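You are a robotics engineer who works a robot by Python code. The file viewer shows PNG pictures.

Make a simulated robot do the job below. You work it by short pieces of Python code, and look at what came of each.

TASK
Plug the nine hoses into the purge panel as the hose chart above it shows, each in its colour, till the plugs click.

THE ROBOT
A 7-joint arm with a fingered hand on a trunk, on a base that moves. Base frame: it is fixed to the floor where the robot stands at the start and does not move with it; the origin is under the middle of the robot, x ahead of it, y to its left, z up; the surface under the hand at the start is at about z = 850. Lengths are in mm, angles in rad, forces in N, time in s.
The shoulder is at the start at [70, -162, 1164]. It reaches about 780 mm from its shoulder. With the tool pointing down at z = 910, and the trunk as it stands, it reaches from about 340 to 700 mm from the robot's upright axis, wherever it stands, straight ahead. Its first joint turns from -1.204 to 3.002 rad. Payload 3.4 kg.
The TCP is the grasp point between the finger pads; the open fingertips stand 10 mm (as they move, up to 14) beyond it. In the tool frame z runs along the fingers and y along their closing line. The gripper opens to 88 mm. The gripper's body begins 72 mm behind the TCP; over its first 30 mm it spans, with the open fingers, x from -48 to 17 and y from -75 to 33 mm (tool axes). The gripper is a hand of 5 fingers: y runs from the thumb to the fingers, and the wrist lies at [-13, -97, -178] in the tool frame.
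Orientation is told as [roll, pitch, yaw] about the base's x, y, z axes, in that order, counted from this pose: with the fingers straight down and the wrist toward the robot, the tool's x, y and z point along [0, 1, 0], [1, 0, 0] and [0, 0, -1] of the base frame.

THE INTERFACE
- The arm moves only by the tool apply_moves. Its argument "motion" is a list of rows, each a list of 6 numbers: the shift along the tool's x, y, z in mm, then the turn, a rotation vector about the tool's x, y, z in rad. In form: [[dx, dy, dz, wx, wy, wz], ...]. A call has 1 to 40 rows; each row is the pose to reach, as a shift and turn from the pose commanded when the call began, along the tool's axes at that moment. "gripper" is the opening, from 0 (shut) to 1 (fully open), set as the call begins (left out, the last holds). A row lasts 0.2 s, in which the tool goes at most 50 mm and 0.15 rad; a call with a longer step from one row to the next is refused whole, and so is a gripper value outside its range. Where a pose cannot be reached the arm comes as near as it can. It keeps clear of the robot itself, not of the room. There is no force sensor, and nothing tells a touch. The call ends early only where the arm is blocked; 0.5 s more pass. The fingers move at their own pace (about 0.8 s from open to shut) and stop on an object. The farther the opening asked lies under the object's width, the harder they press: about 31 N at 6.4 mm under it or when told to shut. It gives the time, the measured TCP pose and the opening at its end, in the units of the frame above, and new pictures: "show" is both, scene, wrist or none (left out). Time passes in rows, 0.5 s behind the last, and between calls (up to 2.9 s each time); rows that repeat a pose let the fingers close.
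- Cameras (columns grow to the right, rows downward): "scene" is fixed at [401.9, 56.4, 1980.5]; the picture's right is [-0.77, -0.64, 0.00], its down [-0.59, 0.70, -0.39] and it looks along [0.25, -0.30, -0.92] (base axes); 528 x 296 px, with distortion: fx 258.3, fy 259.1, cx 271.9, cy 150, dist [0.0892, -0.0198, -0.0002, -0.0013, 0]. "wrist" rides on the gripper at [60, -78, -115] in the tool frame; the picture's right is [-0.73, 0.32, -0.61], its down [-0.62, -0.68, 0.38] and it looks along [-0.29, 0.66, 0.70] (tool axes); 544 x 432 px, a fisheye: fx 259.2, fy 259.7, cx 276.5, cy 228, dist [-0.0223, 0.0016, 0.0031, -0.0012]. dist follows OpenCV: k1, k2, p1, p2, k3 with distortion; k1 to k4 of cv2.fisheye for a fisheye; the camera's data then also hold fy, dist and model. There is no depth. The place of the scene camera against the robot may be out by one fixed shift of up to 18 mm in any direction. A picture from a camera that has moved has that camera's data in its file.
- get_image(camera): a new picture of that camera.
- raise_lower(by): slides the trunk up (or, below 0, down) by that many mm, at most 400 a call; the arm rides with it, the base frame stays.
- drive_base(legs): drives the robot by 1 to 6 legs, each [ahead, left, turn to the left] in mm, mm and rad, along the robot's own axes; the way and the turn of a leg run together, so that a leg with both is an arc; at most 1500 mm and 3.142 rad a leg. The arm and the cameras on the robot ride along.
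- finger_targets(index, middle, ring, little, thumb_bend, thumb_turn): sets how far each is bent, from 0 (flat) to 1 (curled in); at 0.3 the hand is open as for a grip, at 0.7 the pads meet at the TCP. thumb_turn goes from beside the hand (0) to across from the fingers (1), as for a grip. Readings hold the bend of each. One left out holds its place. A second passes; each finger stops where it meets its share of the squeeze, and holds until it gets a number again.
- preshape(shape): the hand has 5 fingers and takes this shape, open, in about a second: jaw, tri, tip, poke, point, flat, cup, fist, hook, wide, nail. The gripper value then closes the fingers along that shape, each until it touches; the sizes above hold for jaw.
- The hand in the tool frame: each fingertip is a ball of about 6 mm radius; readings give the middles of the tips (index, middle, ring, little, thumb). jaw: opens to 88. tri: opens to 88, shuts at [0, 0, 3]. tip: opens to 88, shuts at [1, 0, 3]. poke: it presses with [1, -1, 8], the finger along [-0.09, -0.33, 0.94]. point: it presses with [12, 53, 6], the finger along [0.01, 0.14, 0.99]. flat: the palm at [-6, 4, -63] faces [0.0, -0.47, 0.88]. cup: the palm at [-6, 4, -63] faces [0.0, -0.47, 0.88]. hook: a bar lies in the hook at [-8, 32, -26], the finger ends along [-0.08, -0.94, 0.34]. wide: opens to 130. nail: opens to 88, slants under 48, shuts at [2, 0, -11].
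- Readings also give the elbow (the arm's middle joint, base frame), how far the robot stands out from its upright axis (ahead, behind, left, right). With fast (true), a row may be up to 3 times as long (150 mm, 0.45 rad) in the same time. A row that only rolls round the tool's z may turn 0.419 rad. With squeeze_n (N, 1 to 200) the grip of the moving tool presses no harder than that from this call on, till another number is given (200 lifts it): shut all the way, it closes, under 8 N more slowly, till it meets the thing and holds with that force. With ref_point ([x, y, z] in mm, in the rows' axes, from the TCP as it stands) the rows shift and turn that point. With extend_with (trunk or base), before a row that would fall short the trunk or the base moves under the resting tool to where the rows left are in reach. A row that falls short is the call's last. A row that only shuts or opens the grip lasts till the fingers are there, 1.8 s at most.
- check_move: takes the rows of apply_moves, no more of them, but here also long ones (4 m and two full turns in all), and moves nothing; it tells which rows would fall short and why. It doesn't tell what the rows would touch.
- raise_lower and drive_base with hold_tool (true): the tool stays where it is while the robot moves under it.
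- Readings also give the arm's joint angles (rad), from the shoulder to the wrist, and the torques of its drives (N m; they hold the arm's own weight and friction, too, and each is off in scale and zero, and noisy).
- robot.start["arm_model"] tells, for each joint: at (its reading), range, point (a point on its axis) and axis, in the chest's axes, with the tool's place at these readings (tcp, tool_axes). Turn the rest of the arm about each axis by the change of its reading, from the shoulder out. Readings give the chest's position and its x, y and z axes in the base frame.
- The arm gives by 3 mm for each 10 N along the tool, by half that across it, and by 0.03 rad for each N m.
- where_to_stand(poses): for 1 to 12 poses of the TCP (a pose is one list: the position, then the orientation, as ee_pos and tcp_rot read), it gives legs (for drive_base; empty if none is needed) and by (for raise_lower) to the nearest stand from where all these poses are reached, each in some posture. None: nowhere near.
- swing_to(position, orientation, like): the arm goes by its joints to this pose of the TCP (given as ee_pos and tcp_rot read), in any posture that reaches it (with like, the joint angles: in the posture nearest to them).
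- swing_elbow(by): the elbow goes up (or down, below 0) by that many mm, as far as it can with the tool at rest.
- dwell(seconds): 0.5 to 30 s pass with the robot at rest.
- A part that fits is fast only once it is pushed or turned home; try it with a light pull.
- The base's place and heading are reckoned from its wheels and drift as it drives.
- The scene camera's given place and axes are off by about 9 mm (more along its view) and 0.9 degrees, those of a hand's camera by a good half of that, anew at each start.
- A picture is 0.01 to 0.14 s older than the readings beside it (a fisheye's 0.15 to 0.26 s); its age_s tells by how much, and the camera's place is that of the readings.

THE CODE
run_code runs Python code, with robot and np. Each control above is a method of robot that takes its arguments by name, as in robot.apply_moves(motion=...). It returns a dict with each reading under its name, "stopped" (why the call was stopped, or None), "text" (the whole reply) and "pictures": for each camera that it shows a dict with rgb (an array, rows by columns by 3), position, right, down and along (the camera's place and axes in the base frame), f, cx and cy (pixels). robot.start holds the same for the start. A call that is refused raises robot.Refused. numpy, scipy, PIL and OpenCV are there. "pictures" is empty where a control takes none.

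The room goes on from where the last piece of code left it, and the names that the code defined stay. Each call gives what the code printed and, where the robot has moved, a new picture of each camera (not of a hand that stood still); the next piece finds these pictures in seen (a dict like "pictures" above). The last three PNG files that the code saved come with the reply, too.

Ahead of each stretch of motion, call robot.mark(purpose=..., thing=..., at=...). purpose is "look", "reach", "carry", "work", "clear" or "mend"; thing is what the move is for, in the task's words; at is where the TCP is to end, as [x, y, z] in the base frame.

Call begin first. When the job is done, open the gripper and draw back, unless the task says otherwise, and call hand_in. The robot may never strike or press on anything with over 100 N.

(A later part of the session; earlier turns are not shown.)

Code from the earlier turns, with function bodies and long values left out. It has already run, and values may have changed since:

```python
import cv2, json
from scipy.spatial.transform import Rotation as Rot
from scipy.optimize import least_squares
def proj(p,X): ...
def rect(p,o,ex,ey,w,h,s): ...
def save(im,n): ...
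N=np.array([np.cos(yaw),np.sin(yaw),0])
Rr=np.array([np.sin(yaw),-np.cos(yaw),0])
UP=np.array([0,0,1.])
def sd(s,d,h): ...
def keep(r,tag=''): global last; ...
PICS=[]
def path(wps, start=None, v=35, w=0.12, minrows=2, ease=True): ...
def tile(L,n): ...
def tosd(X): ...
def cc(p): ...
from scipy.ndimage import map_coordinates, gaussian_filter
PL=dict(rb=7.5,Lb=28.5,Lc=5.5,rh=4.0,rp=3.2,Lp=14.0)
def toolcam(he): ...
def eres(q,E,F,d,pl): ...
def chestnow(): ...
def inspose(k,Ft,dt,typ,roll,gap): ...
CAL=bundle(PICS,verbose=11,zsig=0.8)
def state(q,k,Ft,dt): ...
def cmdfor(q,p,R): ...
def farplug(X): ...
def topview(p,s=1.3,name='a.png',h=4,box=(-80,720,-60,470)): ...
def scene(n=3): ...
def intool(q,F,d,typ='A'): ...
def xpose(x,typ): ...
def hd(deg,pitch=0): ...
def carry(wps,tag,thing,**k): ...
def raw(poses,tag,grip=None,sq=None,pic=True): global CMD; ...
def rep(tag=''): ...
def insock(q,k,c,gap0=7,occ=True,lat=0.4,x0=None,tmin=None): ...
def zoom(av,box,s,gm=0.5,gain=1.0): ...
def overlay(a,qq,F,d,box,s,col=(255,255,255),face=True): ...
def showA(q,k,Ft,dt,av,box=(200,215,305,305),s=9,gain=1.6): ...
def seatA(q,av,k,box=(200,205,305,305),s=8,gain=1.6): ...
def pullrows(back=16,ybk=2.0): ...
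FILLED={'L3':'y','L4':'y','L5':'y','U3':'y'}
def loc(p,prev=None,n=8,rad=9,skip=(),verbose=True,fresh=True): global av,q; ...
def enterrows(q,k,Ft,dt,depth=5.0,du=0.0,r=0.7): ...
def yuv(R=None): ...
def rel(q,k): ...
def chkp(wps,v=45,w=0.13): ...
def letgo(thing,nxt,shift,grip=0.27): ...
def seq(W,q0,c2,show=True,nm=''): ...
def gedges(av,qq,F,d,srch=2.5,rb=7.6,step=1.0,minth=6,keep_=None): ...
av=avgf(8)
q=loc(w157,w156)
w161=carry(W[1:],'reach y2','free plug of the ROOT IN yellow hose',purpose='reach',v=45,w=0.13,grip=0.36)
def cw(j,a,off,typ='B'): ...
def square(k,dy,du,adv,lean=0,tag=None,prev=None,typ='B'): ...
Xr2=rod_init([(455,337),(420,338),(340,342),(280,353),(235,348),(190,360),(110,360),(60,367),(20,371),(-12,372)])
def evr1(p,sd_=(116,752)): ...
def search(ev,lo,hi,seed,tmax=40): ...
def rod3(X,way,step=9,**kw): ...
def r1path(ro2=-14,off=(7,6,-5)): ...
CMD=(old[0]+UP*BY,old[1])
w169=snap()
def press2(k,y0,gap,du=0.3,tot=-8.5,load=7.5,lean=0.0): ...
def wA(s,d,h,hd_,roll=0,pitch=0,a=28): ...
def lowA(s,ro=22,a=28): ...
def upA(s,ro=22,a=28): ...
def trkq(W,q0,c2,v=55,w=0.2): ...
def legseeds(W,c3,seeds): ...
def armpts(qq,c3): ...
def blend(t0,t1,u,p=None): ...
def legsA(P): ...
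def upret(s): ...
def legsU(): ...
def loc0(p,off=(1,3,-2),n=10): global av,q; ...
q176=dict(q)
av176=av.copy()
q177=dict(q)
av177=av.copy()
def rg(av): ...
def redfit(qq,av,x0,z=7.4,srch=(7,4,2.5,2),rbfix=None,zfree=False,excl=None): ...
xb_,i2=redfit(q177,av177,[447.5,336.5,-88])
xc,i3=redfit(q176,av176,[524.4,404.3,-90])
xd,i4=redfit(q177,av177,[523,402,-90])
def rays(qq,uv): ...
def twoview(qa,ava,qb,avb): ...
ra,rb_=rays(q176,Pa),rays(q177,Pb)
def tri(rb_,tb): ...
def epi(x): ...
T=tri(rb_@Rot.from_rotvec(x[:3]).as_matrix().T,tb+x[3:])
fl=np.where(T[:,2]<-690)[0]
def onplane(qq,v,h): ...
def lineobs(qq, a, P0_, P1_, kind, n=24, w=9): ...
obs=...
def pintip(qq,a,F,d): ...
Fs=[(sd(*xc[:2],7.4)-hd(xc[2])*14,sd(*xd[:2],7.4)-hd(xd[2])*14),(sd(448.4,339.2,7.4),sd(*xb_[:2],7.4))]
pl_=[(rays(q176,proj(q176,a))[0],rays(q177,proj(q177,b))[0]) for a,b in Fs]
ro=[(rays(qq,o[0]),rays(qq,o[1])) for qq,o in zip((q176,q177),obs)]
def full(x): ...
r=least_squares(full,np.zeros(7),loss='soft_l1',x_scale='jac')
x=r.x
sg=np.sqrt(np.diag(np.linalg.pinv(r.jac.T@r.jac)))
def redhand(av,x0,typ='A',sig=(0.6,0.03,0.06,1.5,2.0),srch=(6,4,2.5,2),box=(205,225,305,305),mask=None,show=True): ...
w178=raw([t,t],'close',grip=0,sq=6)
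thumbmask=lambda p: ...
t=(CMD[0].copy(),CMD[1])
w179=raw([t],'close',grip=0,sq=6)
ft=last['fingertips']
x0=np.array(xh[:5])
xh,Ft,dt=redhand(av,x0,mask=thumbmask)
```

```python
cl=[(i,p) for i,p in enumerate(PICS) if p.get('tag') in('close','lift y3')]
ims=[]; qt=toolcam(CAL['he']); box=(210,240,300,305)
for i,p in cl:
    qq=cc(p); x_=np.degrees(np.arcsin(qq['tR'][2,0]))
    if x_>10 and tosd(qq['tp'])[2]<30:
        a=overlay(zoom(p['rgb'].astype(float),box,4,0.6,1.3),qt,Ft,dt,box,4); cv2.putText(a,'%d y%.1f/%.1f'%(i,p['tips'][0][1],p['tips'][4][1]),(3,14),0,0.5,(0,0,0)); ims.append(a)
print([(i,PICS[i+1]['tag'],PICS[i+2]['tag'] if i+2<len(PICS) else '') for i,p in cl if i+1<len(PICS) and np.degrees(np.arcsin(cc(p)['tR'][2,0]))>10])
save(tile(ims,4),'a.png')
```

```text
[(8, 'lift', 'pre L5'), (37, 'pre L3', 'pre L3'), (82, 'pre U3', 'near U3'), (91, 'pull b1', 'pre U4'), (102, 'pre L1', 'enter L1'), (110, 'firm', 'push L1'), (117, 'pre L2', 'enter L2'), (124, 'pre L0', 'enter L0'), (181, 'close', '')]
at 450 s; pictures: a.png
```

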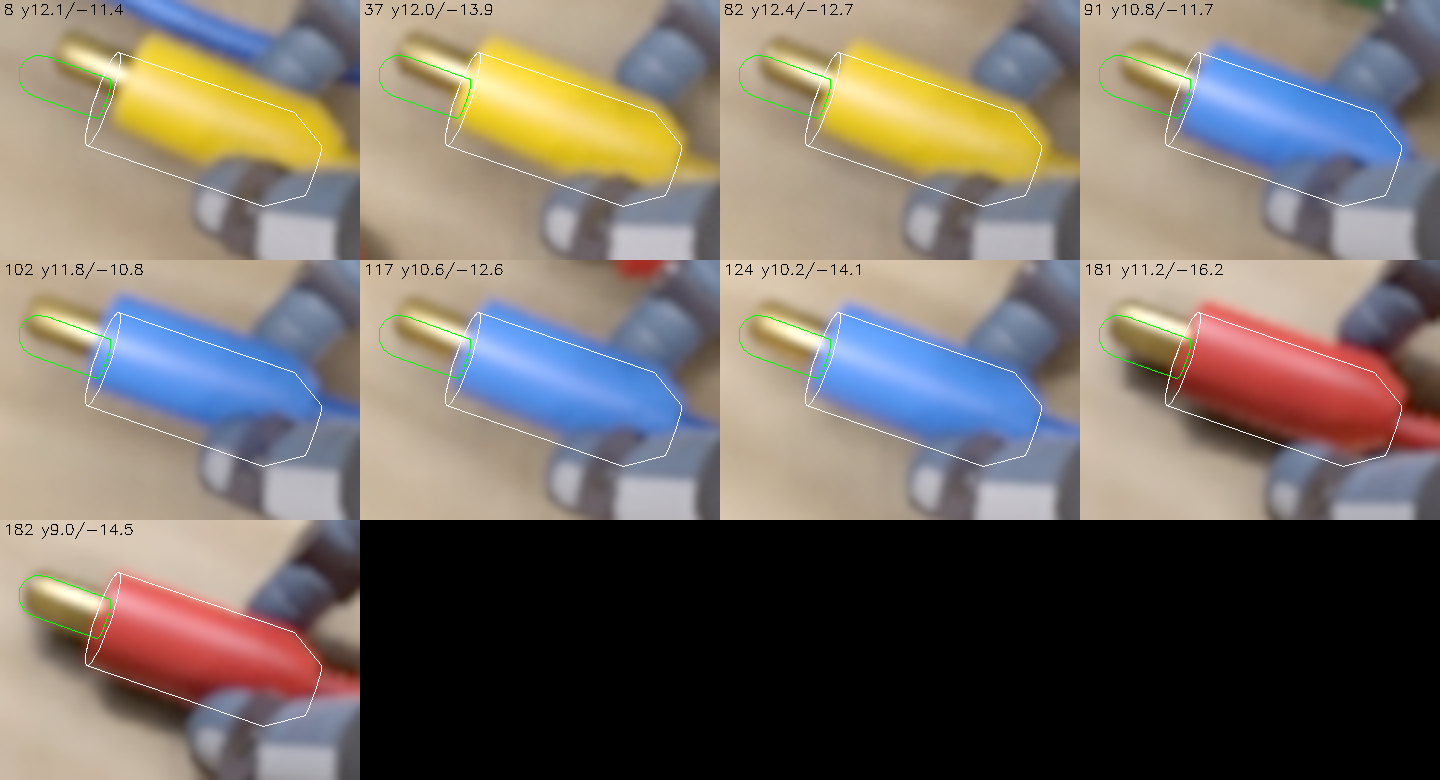

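```python
off=(3,4,-2.5); ov=Rr*off[0]-N*off[1]+UP*off[2]
xh=np.array([-2.5,np.radians(28.5),np.radians(-2.5),23.6,0.]); Ft,dt=xpose(xh,'A')
p,R=inspose('L7',Ft,dt,'A',22,27)
W=[cw((428,330,42,-84,0,2),28,off,'A'),cw((452,205,80,-36,12,4),28,off,'A'),cw((453,92,67,-6,22,2),28,off,'A'),(p-ov,R)]
Q_=seq([CMD]+W,last['joint angles'],chestnow(),nm='A1')
Xs,M=rod3(Xr2,[(424,339,7,-88),(428,330,42,-84,2),(452,205,80,-36,4),(453,92,67,-6,2),(451.5,50,58,0,0)],ell=115,mu=0.4,mp=60); print(farplug(Xs[-1]),M[::5].round().astype(int).tolist())
w180=carry(W,'carry L7','red plug to HOOD OUT',v=26,w=0.09,grip=0,sq=12)
FREE=last; w180['dp']=w179['dp'].copy(); loc(w180,None,rad=16); rep(); rel(q,'L7')
ft=last['fingertips']; x0=np.array(xh[:5]); x0[0]=(ft[0][1]+ft[4][1])/2
xh,Ft,dt=redhand(av,x0,sig=(0.6,0.15,0.08,1.5,1.0),srch=(8,4,2.5,2),mask=thumbmask); state(q,'L7',Ft,dt)
```

```text
A1 0.24 end [0.28, 1.93, -1.06, 1.34, -1.5, 0.69, -0.85] step 0.29 |J6|min 0.56 worst joint 2 [404. 367. 370.]
(array([184., 355.,   8.]), 124) [[0, -1], [0, -3], [1, -4], [2, -4], [2, -4], [3, -4], [3, -4], [3, -4], [3, -4]]
carry L7 rows 23 stopped None err [ 2.3 -0.4 -0.5] 0.008 q [0.106, 1.983, -1.016, 1.363, -1.408, 0.597, -0.838] t 455.2
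Traceback (most recent call last):
  File "code357", line 8, in <module>
    FREE=last; w180['dp']=w179['dp'].copy(); loc(w180,None,rad=16); rep(); rel(q,'L7')
                                             ~~~^^^^^^^^^^^^^^^^^^
  File "code180", line 19, in loc
    uv,s_=findfeat(qq,W,n_,rad=rd)
          ~~~~~~~~^^^^^^^^^^^^^^^^
  File "code179", line 24, in findfeat
    U,V=np.meshgrid(c[0]+np.arange(-ex[0]*ss,ex[0]*ss+1)/ss,c[1]+np.arange(-ex[1]*ss,ex[1]*ss+1)/ss); P=onplane(q,np.c_[U.ravel(),V.ravel()],N,N@X)-X
                                                                                                        ~~~~~~~^^^^^^^^^^^^^^^^^^^^^^^^^^^^^^^^^^^^
TypeError: onplane() takes 3 positional arguments but 4 were given
at 455 s; pictures: scene, wrist
```

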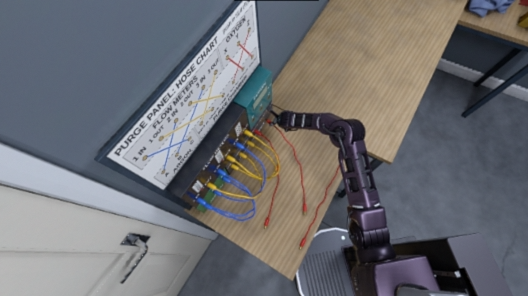

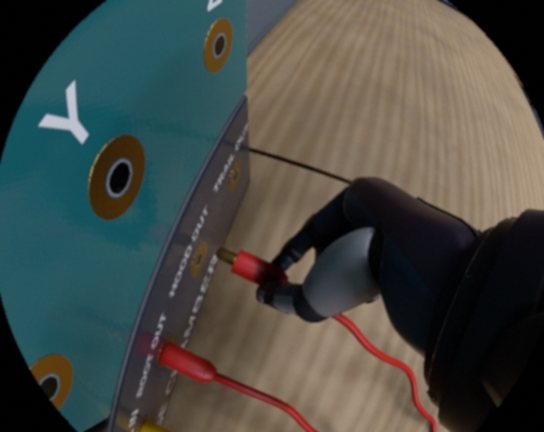

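```python
import linecache,re
keys=sorted([k for k in linecache.cache if str(k).startswith('code')],key=lambda k:int(str(k)[4:]))
print(len(keys),keys[:3],keys[-3:])
defs={}
for k in keys:
    for i,l in enumerate(linecache.getlines(k)):
        m=re.match(r'def (\w+)\(',l)
        if m: defs.setdefault(m.group(1),[]).append((k,i))
recent=keys[-34:]
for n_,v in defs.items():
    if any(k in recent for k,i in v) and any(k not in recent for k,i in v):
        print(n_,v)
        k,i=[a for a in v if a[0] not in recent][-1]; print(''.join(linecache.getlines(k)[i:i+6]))
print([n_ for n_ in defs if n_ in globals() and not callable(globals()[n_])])
```

```text
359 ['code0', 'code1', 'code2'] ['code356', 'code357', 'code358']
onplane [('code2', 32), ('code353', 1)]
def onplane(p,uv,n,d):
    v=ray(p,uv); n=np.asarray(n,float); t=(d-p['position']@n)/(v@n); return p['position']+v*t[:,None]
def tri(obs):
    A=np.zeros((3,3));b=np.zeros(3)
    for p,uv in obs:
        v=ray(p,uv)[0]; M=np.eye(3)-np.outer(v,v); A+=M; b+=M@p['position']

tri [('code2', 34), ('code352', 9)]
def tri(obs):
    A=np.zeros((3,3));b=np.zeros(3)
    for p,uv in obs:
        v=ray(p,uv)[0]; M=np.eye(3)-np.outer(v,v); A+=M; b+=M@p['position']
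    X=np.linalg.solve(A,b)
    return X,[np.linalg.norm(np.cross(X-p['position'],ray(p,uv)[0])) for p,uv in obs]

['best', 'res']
at 455 s; pictures: none, as the robot has not moved
```

```python
L_=linecache.getlines('code2'); onplane_h=onplane; exec(''.join(L_[32:40]),globals())
import ast,dis,types
assigned=set()
for k in keys[-36:]:
    for n in ast.parse(''.join(linecache.getlines(k))).body:
        if isinstance(n,ast.FunctionDef): continue
        for m_ in ast.walk(n):
            if isinstance(m_,ast.Name) and isinstance(m_.ctx,ast.Store): assigned.add(m_.id)
def gl(co):
    s=set(i.argval for i in dis.get_instructions(co) if i.opname=='LOAD_GLOBAL')
    for c in co.co_consts:
        if isinstance(c,types.CodeType): s|=gl(c)
    return s
use={}
for n_,f_ in list(globals().items()):
    if isinstance(f_,types.FunctionType) and f_.__code__.co_filename.startswith('code') and f_.__code__.co_filename not in keys[-36:]:
        for a in gl(f_.__code__)&assigned: use.setdefault(a,[]).append(n_)
print(use)
loc(w180,None,rad=16); rep(); rel(q,'L7')
ft=last['fingertips']; x0=np.array(xh[:5]); x0[0]=(ft[0][1]+ft[4][1])/2
xh,Ft,dt=redhand(av,x0,sig=(0.6,0.15,0.08,1.5,1.0),srch=(8,4,2.5,2),mask=thumbmask); state(q,'L7',Ft,dt)
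```

```text
{'CMD': ['mv', 'corr', 'about', 'cmdfor', 'carry', 'raw', 'grasp', 'resnap', 'wig2', 'release', 'swing', 'track', 'pivot', 'squeeze', 'pushrows', 'pullrows', 'leave', 'close2', 'arcrows', 'openup', 'close3', 'enterrows', 'yuv', 'chkp', 'letgo', 'sweep', 'press', 'closeB', 'J3', 'mk1', 'downB2', 'square'], 'Ft': ['look', 'lookA'], 'dt': ['look', 'lookA'], 'FREE': ['rep'], 'q0': ['trial'], 'f': ['fn'], 'qs': ['fn'], 'T': ['at'], 'R0': ['at', 'chain'], 'xh': ['close3'], 'c0': ['chain']}
loc 9 tY tRO tHO tTO tMBER U7 U8 L7 L8 med 0.3 sg [0.13 0.11 0.14] err [7.4 1.1 0.3]
     idx [1.4, 8.3, 2.9] thumb [3.0, -14.2, 2.9] F push,right,up [0. 0. 0.]
(y,out,u) index [13.9 47.4  4.6] thumb [-8.5 44.8  5.4] mid [ 2.7 46.1  5. ] centre [ 5.6 47.8  4.2]
redhand y -2.7 tilt 27.4 yaw 3.4 len 24.3 drop -0.2 rb 7.42 81 0.16 [0.4 1.9 1.2 0.2 0.8]
L7 tip (right,out,up) [8.8 9.6 2.4] face [ 7.1 23.5  2.6] dir deg right,up [ 6.7 -1. ]
at 455 s; pictures: a.png
```

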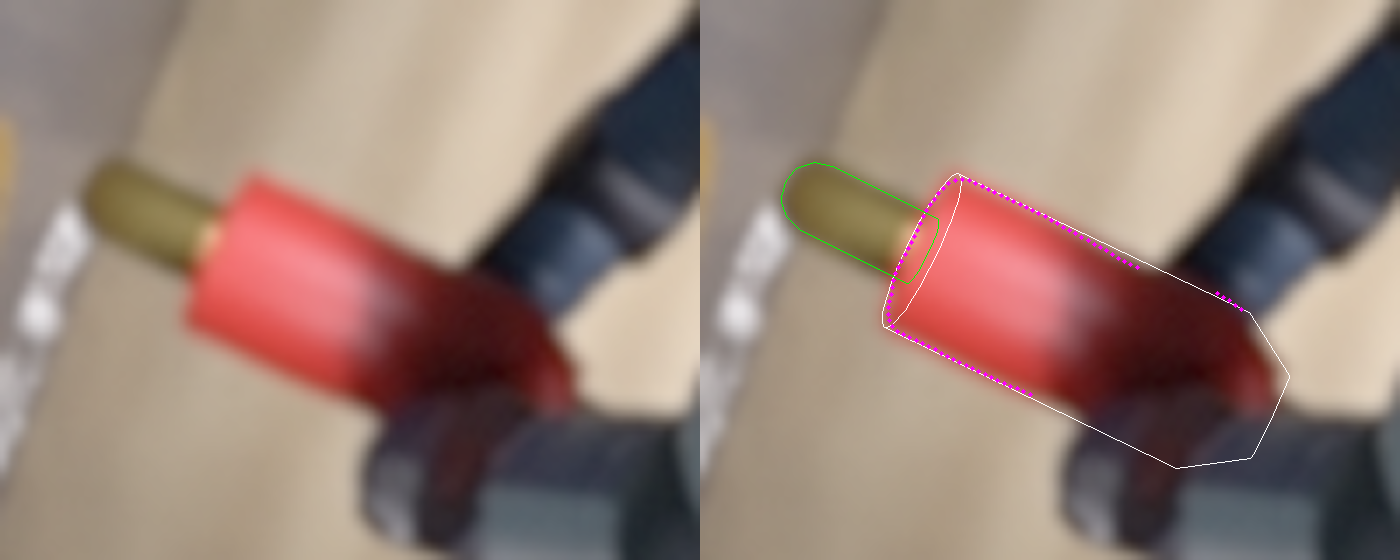

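```python
p,R=inspose('L7',Ft,dt,'A',22,13.7+2.5); t=cmdfor(q,p,R)
w181=carry([t],'near L7','red plug to HOOD OUT',v=5,w=0.035); FILLED['L7']='r'
loc(w181,w180,rad=7); rep(); rel(q,'L7')
ft=last['fingertips']; x0=np.array(xh[:5]); x0[0]=(ft[0][1]+ft[4][1])/2+0.3
xh,Ft,dt=redhand(av,x0,sig=(0.6,0.1,0.08,1.5,1.0),srch=(5,3,2),mask=thumbmask,box=(190,215,290,295)); state(q,'L7',Ft,dt)
showA(q,'L7',Ft,dt,av,box=(185,215,295,300),s=7)
```

```text
near L7 rows 7 stopped None err [-0.1  0.7 -0.8] 0.003 q [0.166, 1.953, -1.042, 1.33, -1.372, 0.559, -1.016] t 456.7
loc 8 tY tTI tRO tHO tTO U7 U8 L8 med 0.25 sg [0.1  0.12 0.12] err [ 7.6  1.2 -0.3]
     idx [0.8, 8.9, 3.3] thumb [0.7, -12.6, 2.1] F push,right,up [-0.6 -1.  -2.2]
(y,out,u) index [12.  39.5 -1. ] thumb [-9.5 41.3 -0. ] mid [ 1.2 40.4 -0.5] centre [ 3.1 40.5 -0.7]
redhand y -2.1 tilt 22.1 yaw 4.0 len 24.8 drop 1.3 rb 7.43 75 0.26 [0.8 2.1 1.3 0.2 1.4]
L7 tip (right,out,up) [1.9 1.9 0.7] face [ 1.3 15.8 -0.3] dir deg right,up [2.6 4.3]
at 457 s; pictures: scene, wrist, a.png
```

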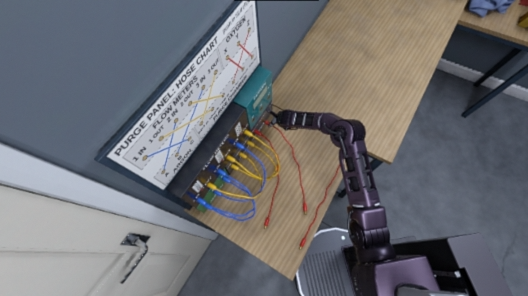

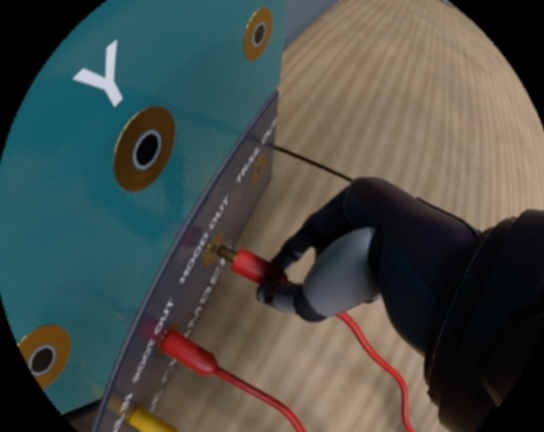

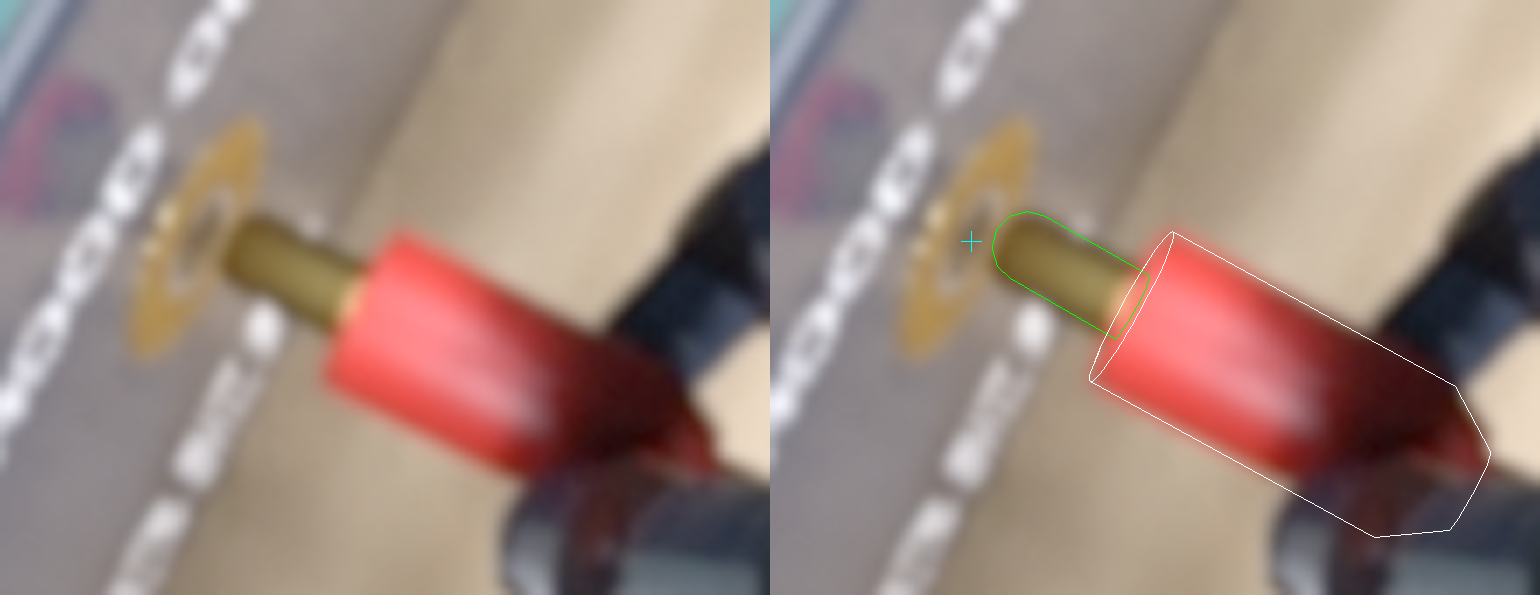

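```python
xh,Ft,dt=redhand(av,np.array([-2.2,np.radians(24.5),0.07,24.6,0.4]),sig=(0.6,0.015,0.08,1.5,0.4),srch=(3,2),mask=thumbmask,box=(190,215,290,295)); state(q,'L7',Ft,dt)
rs=enterrows(q,'L7',Ft,dt,depth=5.5,du=0.0)
robot.mark(purpose='work',thing='red plug into HOOD OUT',at=[float(a) for a in rs[-1][0]+N*12])
w182=raw(rs[1:]+[rs[-1]] if False else rs+[rs[-1]],'enter L7'); loc(w182,w181,rad=6); rep(); rel(q,'L7')
ft=last['fingertips']; x0=np.array(xh[:5]); x0[0]=(ft[0][1]+ft[4][1])/2+0.3
xh,Ft,dt=redhand(av,x0,sig=(0.6,0.1,0.08,1.5,0.6),srch=(5,3,2),mask=thumbmask,box=(190,215,290,295)); state(q,'L7',Ft,dt); showA(q,'L7',Ft,dt,av,box=(195,215,295,300),s=7)
```

```text
redhand y -2.5 tilt 24.1 yaw 4.9 len 24.6 drop 0.5 rb 7.43 75 0.26 [0.3 0.9 0.9 0.1 0.4]
L7 tip (right,out,up) [1.9 2.  0.1] face [ 1.2 16.  -0.4] dir deg right,up [2.7 2.1]
enter L7 rows 6 stopped None err s,d,h [ 0.7  1.5 -0.9] [ 2.   2.1 -1.9] gap 8.5 t 458.0
loc 7 tY tRO tHO tTO U7 U8 L8 med 0.27 sg [0.12 0.13 0.12] err [ 7.2  3.  -1. ]
     idx [0.5, 9.2, 3.8] thumb [0.7, -12.6, 2.1] F push,right,up [ 1.6  1.6 -2.3]
(y,out,u) index [10.4 33.4 -3.1] thumb [-11.3  35.3  -1.5] mid [-0.5 34.4 -2.3] centre [ 1.2 34.4 -2.2]
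redhand y -2.0 tilt 19.3 yaw 4.1 len 24.0 drop 0.9 rb 7.42 76 0.22 [0.4 2.  1.3 0.1 0.7]
L7 tip (right,out,up) [ 0.4 -3.3  1.9] face [-0.4 10.6  0.2] dir deg right,up [3.3 6.7]
at 458 s; pictures: scene, wrist, a.png
```

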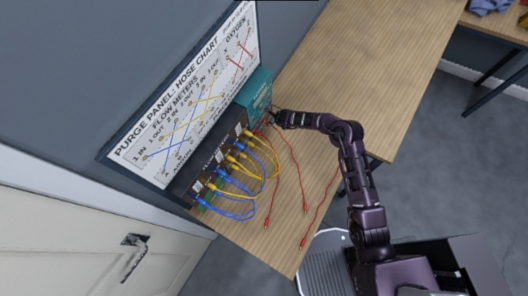

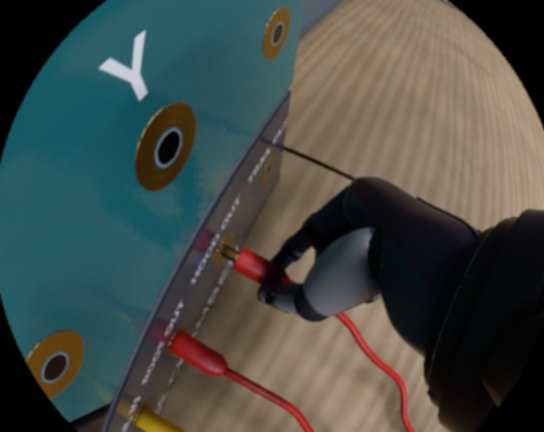

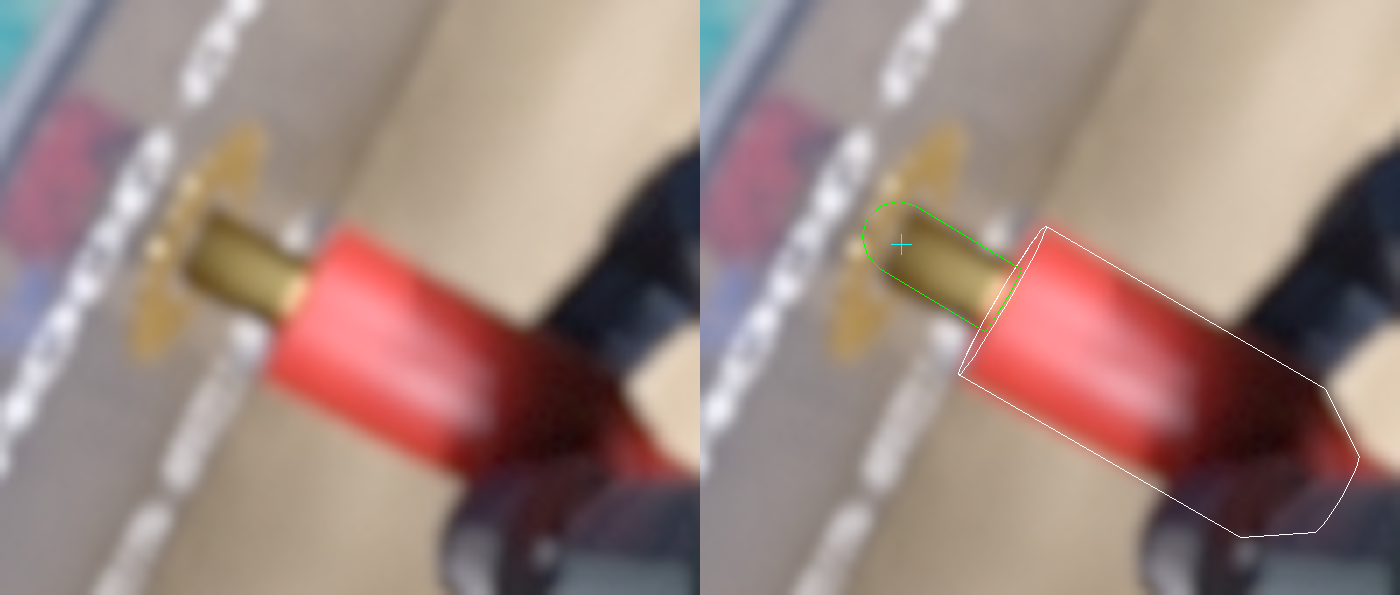

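```python
w183=square('L7',-0.3,3.2,2.2,0.0,prev=w182)
ft=last['fingertips']; x0=np.array(xh[:5]); x0[0]=(ft[0][1]+ft[4][1])/2+0.3; x0[1]=np.radians(26)
xh,Ft,dt=redhand(av,x0,sig=(0.6,0.1,0.08,1.5,0.6),srch=(5,3,2),mask=thumbmask,box=(190,215,290,295)); state(q,'L7',Ft,dt); showA(q,'L7',Ft,dt,av,box=(195,215,295,300),s=7)
```

```text
square L7 rows 5 stopped None err s,d,h [ 0.9  1.6 -1.7] [ 3.2  3.1 -1.3] gap 8.4 t 459.1
loc 7 tY tRO tHO tTO U7 U8 L8 med 0.31 sg [0.12 0.12 0.13] err [ 7.1  3.8 -1.1]
     idx [0.5, 9.2, 3.8] thumb [-0.3, -12.9, 2.8] F push,right,up [ 5.   0.9 -2.8]
(y,out,u) index [10.  32.  -0.1] thumb [-12.   34.5   0.4] mid [-1.  33.3  0.2] centre [ 0.9 33.   0.8]
redhand y -1.8 tilt 24.4 yaw 4.7 len 23.7 drop 1.1 rb 7.43 73 0.24 [0.4 2.2 1.3 0.1 0.6]
L7 tip (right,out,up) [ 0.3 -4.5  1.2] face [-0.2  9.4  0.8] dir deg right,up [2.  1.7]
at 459 s; pictures: scene, wrist, a.png
```

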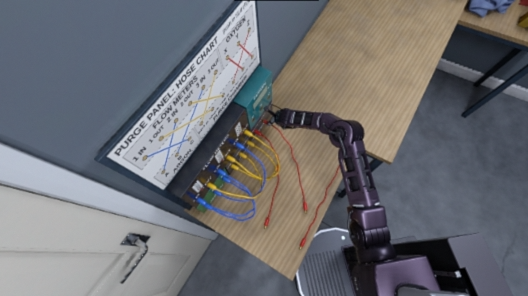

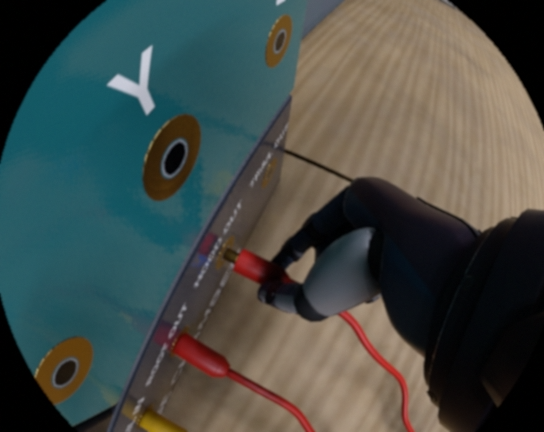

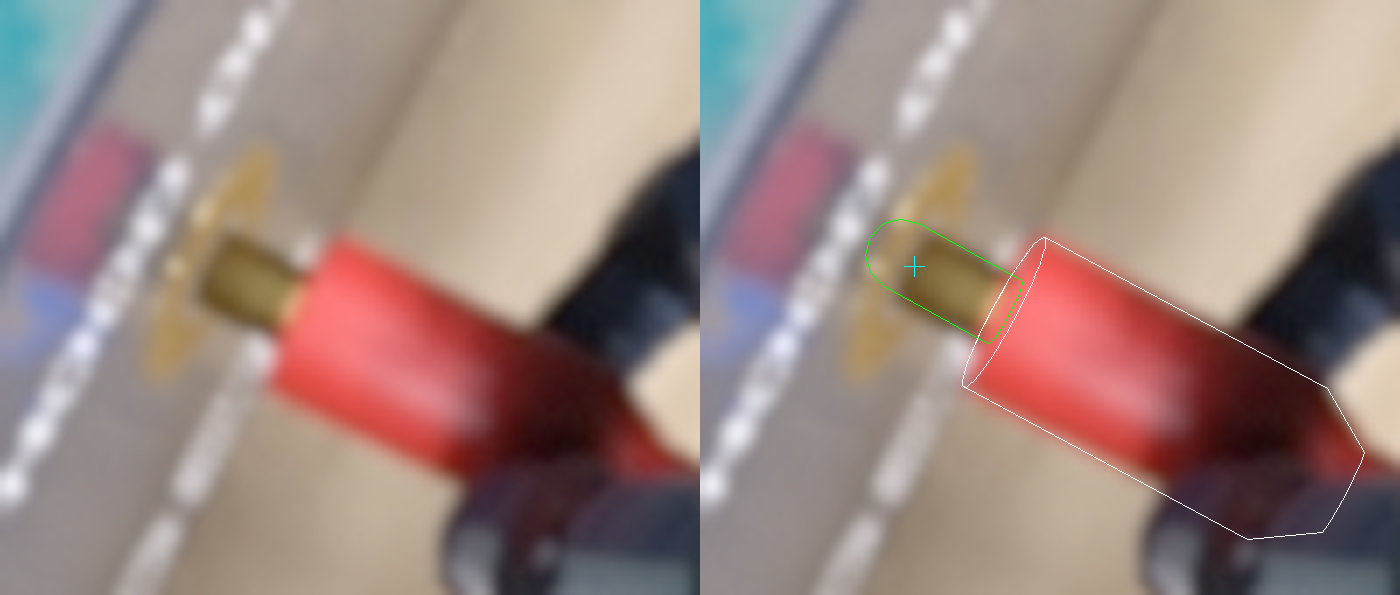

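```python
print('now',tosd(q['position']).round(1),[(p['tag'],tosd(cc(p)['position']).round().tolist()) for p in PICS if p.get('tag') in('push L2','push L0','push U4','push U3','push L5','push L1')])
dcam=tosd(q['position'])[1]-13; lean=max(0,np.degrees((19-dcam)/150)); print('lean',lean)
w184=press2('L7',0.9,8.0,du=0.0,tot=-8.3,lean=lean)
if w184 is not None:
    loc(w184,w183,rad=8); rel(q,'L7'); seatA(q,av,'L7'); x_,im=insock(q,'L7','r',gap0=1); save(im,'b.png')
```

```text
now [428.2  36.5 217.7] [('push L5', [295.0, 21.0, 220.0]), ('push L5', [408.0, 150.0, 113.0]), ('push L5', [406.0, 154.0, 111.0]), ('push U3', [176.0, 25.0, 326.0]), ('push U4', [237.0, 20.0, 328.0]), ('push L1', [36.0, 24.0, 220.0]), ('push L1', [33.0, 35.0, 219.0]), ('push L2', [97.0, 21.0, 220.0]), ('push L0', [-29.0, 22.0, 225.0])]
lean 0
firm rows 4 stopped None err s,d,h [ 1.5  2.2 -1.2] None gap 7.2 t 460.0
     idx [0.5, 9.2, 3.8] thumb [0.4, -12.5, 1.8] F push,right,up [ 3.5  2.3 -3. ]
squeeze rows 3 stopped None err s,d,h [ 1.6  1.7 -0.7] None gap 6.7 t 460.9
     idx [0.7, 12.3, 3.9] thumb [0.7, -9.2, 1.2] F push,right,up [ 3.5  3.5 -4.2]
push L7 rows 11 stopped None err s,d,h [2.6 6.5 1.3] [ 4.4  6.3 -0.9] gap 8.9 t 463.4
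     idx [-0.1, 14.7, 3.7] thumb [-1.0, -5.8, 0.3] F push,right,up [ 9.   3.6 -4.7]
loc 3 tY tTO U6 med 0.02 sg [0.21 0.31 0.14] err [ 9.6  6.7 -0.3]
(y,out,u) index [ 8.4 19.7  1.4] thumb [-11.9  23.2   4.1] mid [-1.8 21.4  2.7] centre [-6.3 20.4  2.5]
L7 gap -2.5 deg right,up [-1.9 -5.5] lat [-0.4  0.3  7.8] 64 0.17
at 463 s; pictures: scene, wrist, a.png, b.png
```

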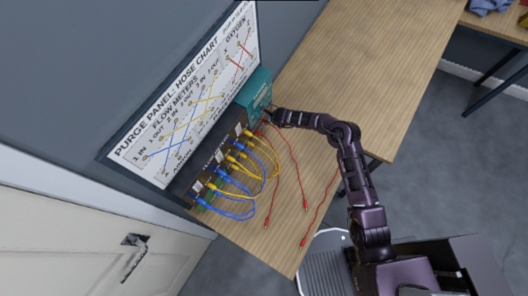

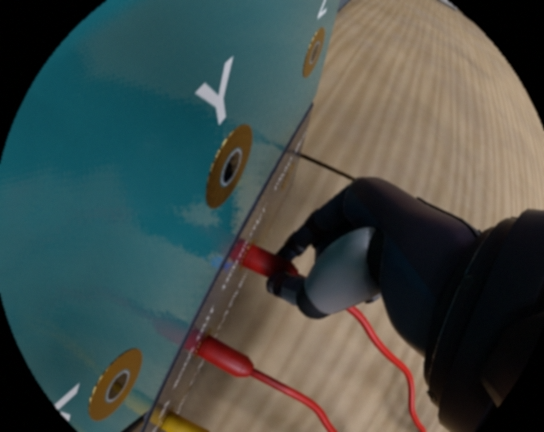

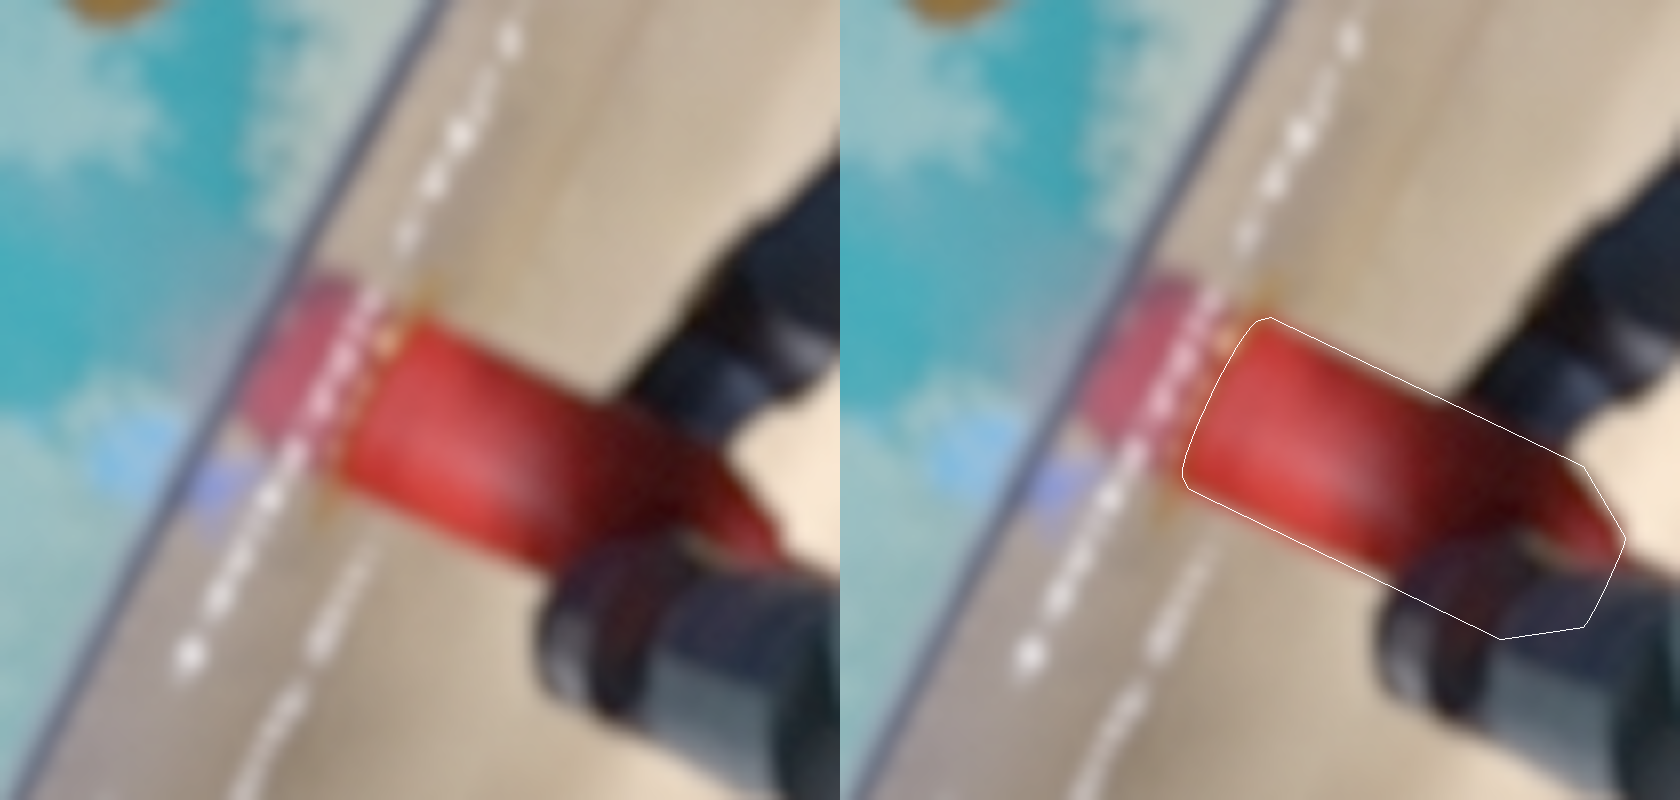

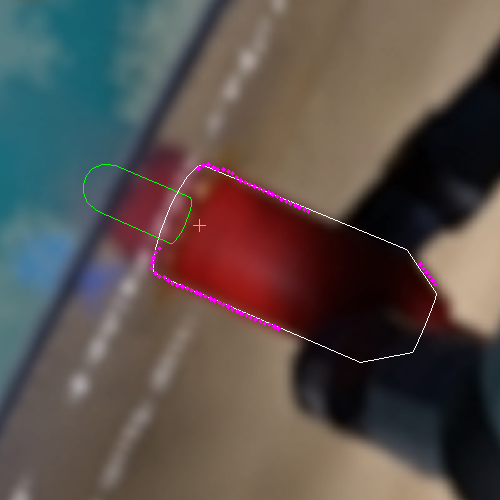

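```python
rs=pullrows(12.5,3.0); robot.mark(purpose='work',thing='light pull on red plug in HOOD OUT',at=[float(a) for a in rs[-1][0]])
w185=raw(rs+[rs[-1]],'pull L7'); rep(); loc(w185,w184,rad=8); rel(q,'L7'); seatA(q,av,'L7'); save(topview(scene(),1.6),'b.png')
```

```text
pull L7 rows 4 stopped None err s,d,h [-0.2 -4.2 -1. ] [-0.6 -2.9 -0.1] gap 9.5 t 464.3
     idx [-0.5, 14.3, 4.3] thumb [2.1, -6.4, 1.1] F push,right,up [-7.8  2.  -3.4]
loc 5 tY tRO tTO U6 U7 med 0.16 sg [0.17 0.22 0.13] err [ 6.8 -3.4  0.1]
(y,out,u) index [ 8.3 22.1  0.1] thumb [-12.5  22.6   4. ] mid [-2.1 22.3  2. ] centre [-6.  22.8  1.8]
at 464 s; pictures: scene, wrist, a.png, b.png
```

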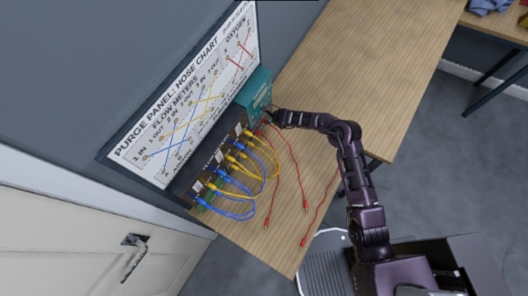

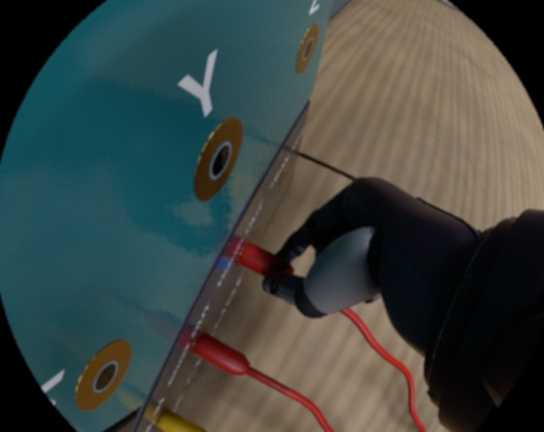

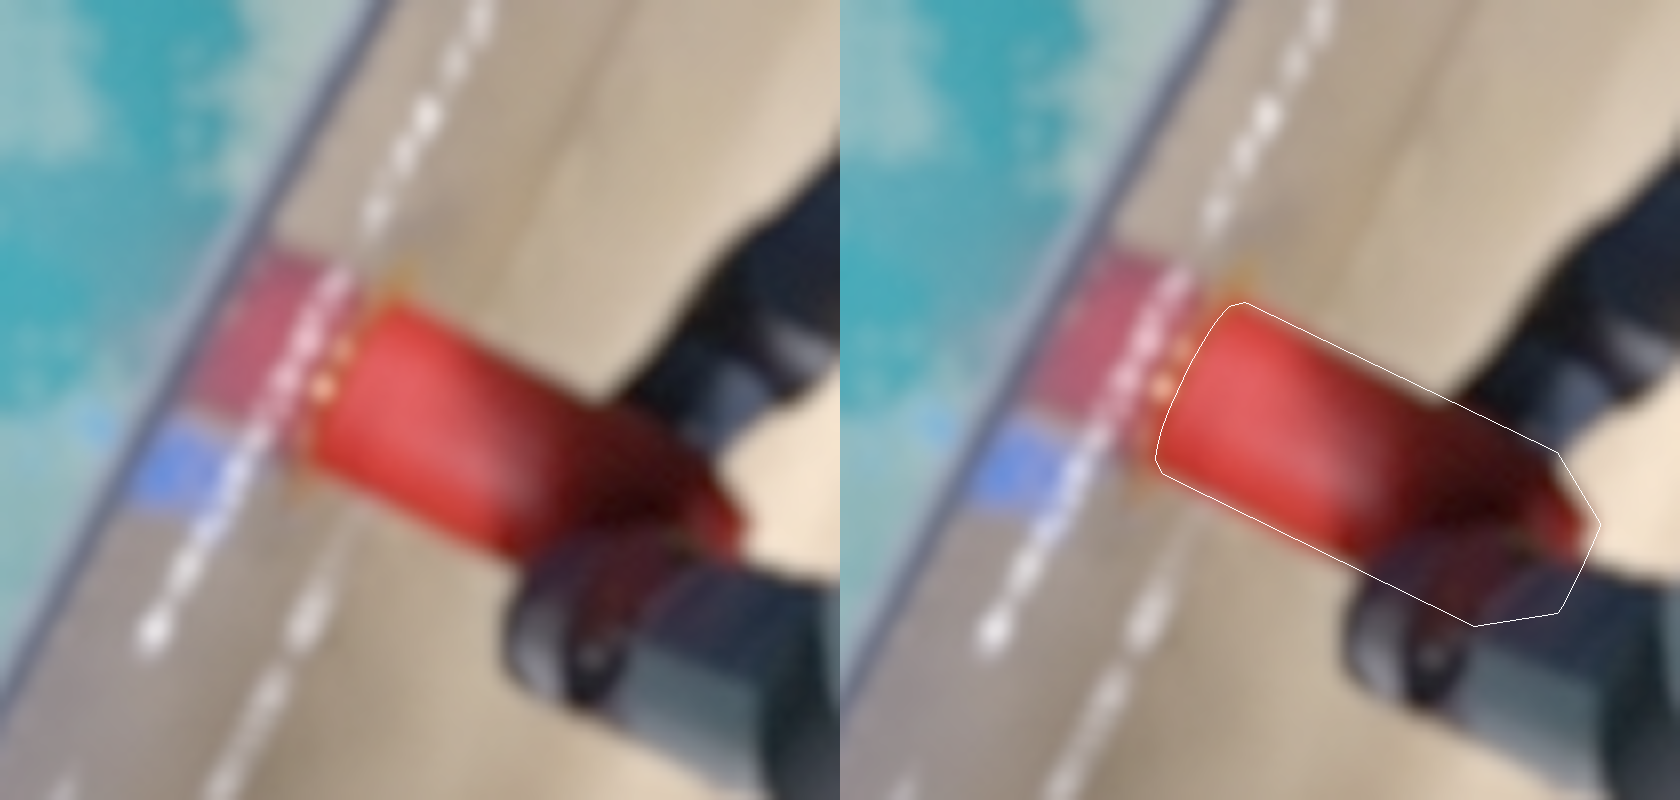

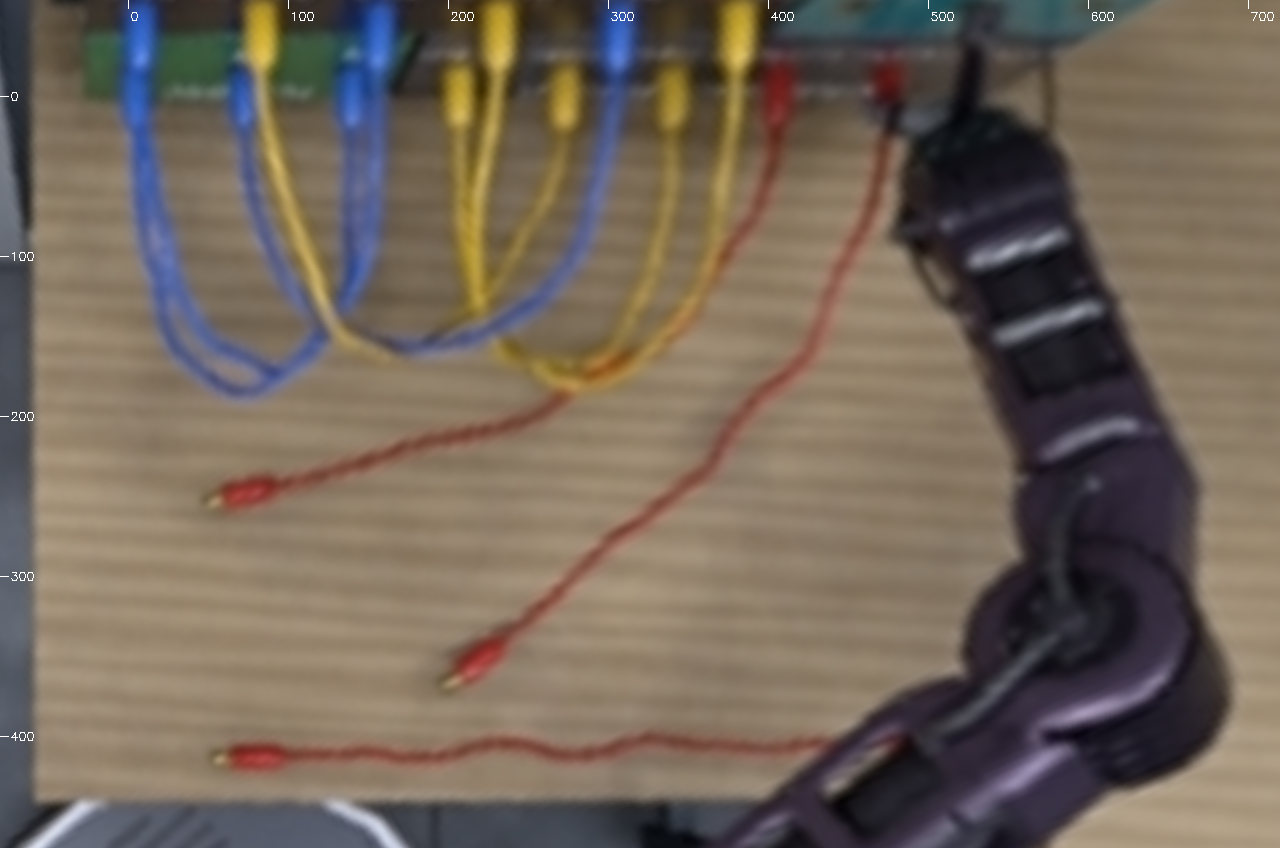

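```python
yv,uv=yuv(); sh=N*3.5+yv*3.5; c0,R0=CMD[0]+sh,CMD[1]; ret=(c0+uv*28-N*18,R0)
off=(2.1,4.1,-2.2)
W=[ret,cw((480,190,125,-32,13,0),28,off,'A'),cw((499,385,75,-86,0,0),28,off,'A'),cw((500.2,402,28,-89.3,0,0),28,off,'A'),cw((500.2,402.3,9.5,-89.3,0,0),28,off,'A')]
Q_=seq([(c0,R0)]+W,last['joint angles'],chestnow(),nm='reach r3'); print(Q_.max(0).round(2))
Q2=seq([W[-1],cw((505,392,45,-85,0,2),28,off,'A'),cw((520,225,85,-36,12,4),28,off,'A'),cw((517,92,67,-2,22,2),28,(7,1,0),'A'),cw((516,48,58,5,22,0),28,(7,1,0),'A'),cw((516,14,58,5,22,0),28,(7,1,0),'A')],Q_[-1],chestnow(),nm='A2')
r=chkp([(c0,R0)]+W)
```

```text
reach r3 0.15 end [-0.02, 2.11, -1.42, 2.0, -1.27, 0.93, 0.62] step 0.24 |J6|min 0.6 worst joint 2 [381. 364. 419.]
[ 0.22  2.42 -0.96  2.09 -1.23  1.03  0.62]
   A2 0.22 end [0.64, 1.73, -1.21, 0.86, -1.34, 0.79, -1.47] step 0.36 |J6|min 0.46 worst joint 2 [411. 353. 308.]
15 every row is in reach
fingertips at the last pose, as now bent (base frame): [[429.0, -465.0, 860.0], [438.0, -431.0, 903.0], [438.0, -416.0, 902.0], [436.0, -405.0, 901.0], [449.0, -461.0, 863.0]]
at 464 s; pictures: scene, wrist
```

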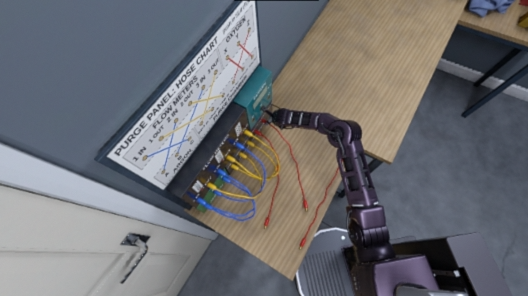

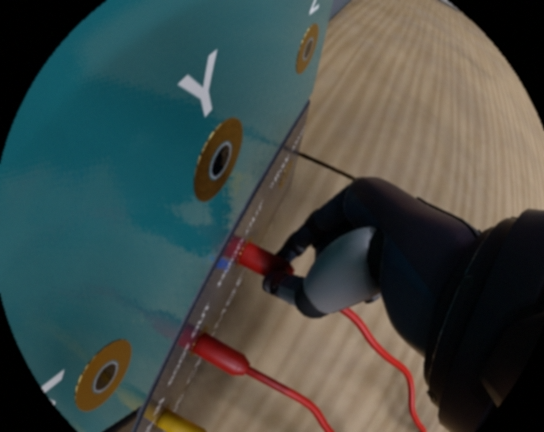

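```python
def reachdown(W,thing,tag,grip=0.36,v=42,w=0.125):
    ps=path(W[:-1],start=CMD,v=v,w=w)[:-1]; a,b=ps[-1][0],W[-1][0]; top=W[-2][0]
    for u in (0.18,0.5,0.76,0.92,0.985,1.0): ps.append((top+(b-top)*u,W[-1][1]))
    robot.mark(purpose='reach',thing=thing,at=[float(x) for x in b]); w_=raw(ps,tag,grip=grip); print(last['joint angles']); return w_
letgo('red plug in HOOD OUT',ret[0],sh)
W[-2]=cw((500.2,402.3,34,-89.3,0,0),28,off,'A'); W[-3]=cw((498,375,80,-84,0,0),28,off,'A')
w186=reachdown(W,'right plug of the third red hose','reach r3'); FREE=last; rep()
loc0(w186); x3,im=redfit(q,av,[523.6,401,-89.3]); intool(q,sd(*x3[:2],7.4),hd(x3[2]),'A'); save(im,'a.png')
o=(lineobs(q,av,(574,330),(575,425),'dark'),lineobs(q,av,(530,438),(565,438),'step')); print([onplane_h(q,rays(q,a),0)[:,i].mean().round(1) for i,a in enumerate(o)])
save(rect(dict(q,rgb=av.round().astype(np.uint8)),sd(470,330,0),Rr,-N,160,130,5),'b.png')
```

```text
open rows 2 stopped None err s,d,h [0.2 1.  0.7] None gap 28.6 t 465.2
reach r3 rows 22 stopped None err s,d,h [-0.6  0.3  0.1] [1.2 0.  1.2] gap 32.5 t 469.9
[-0.272, 2.145, -1.314, 2.005, -1.15, 0.778, 0.546]
     idx [-0.3, 21.2, 3.0] thumb [0.4, -21.7, 3.0] F push,right,up [0. 0. 0.]
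pinch [499.8 401.3  10.6] err [ 1.7  3.1 -1.1]
redfit [524.67 402.   -90.49   7.73   7.4   28.34] 75 0.17
in tool y 0.5 tilt 28.1 yaw 1.1 len 24.8 drop 3.2
[np.float64(575.5), np.float64(437.6)]
at 470 s; pictures: scene, wrist, a.png, b.png
```

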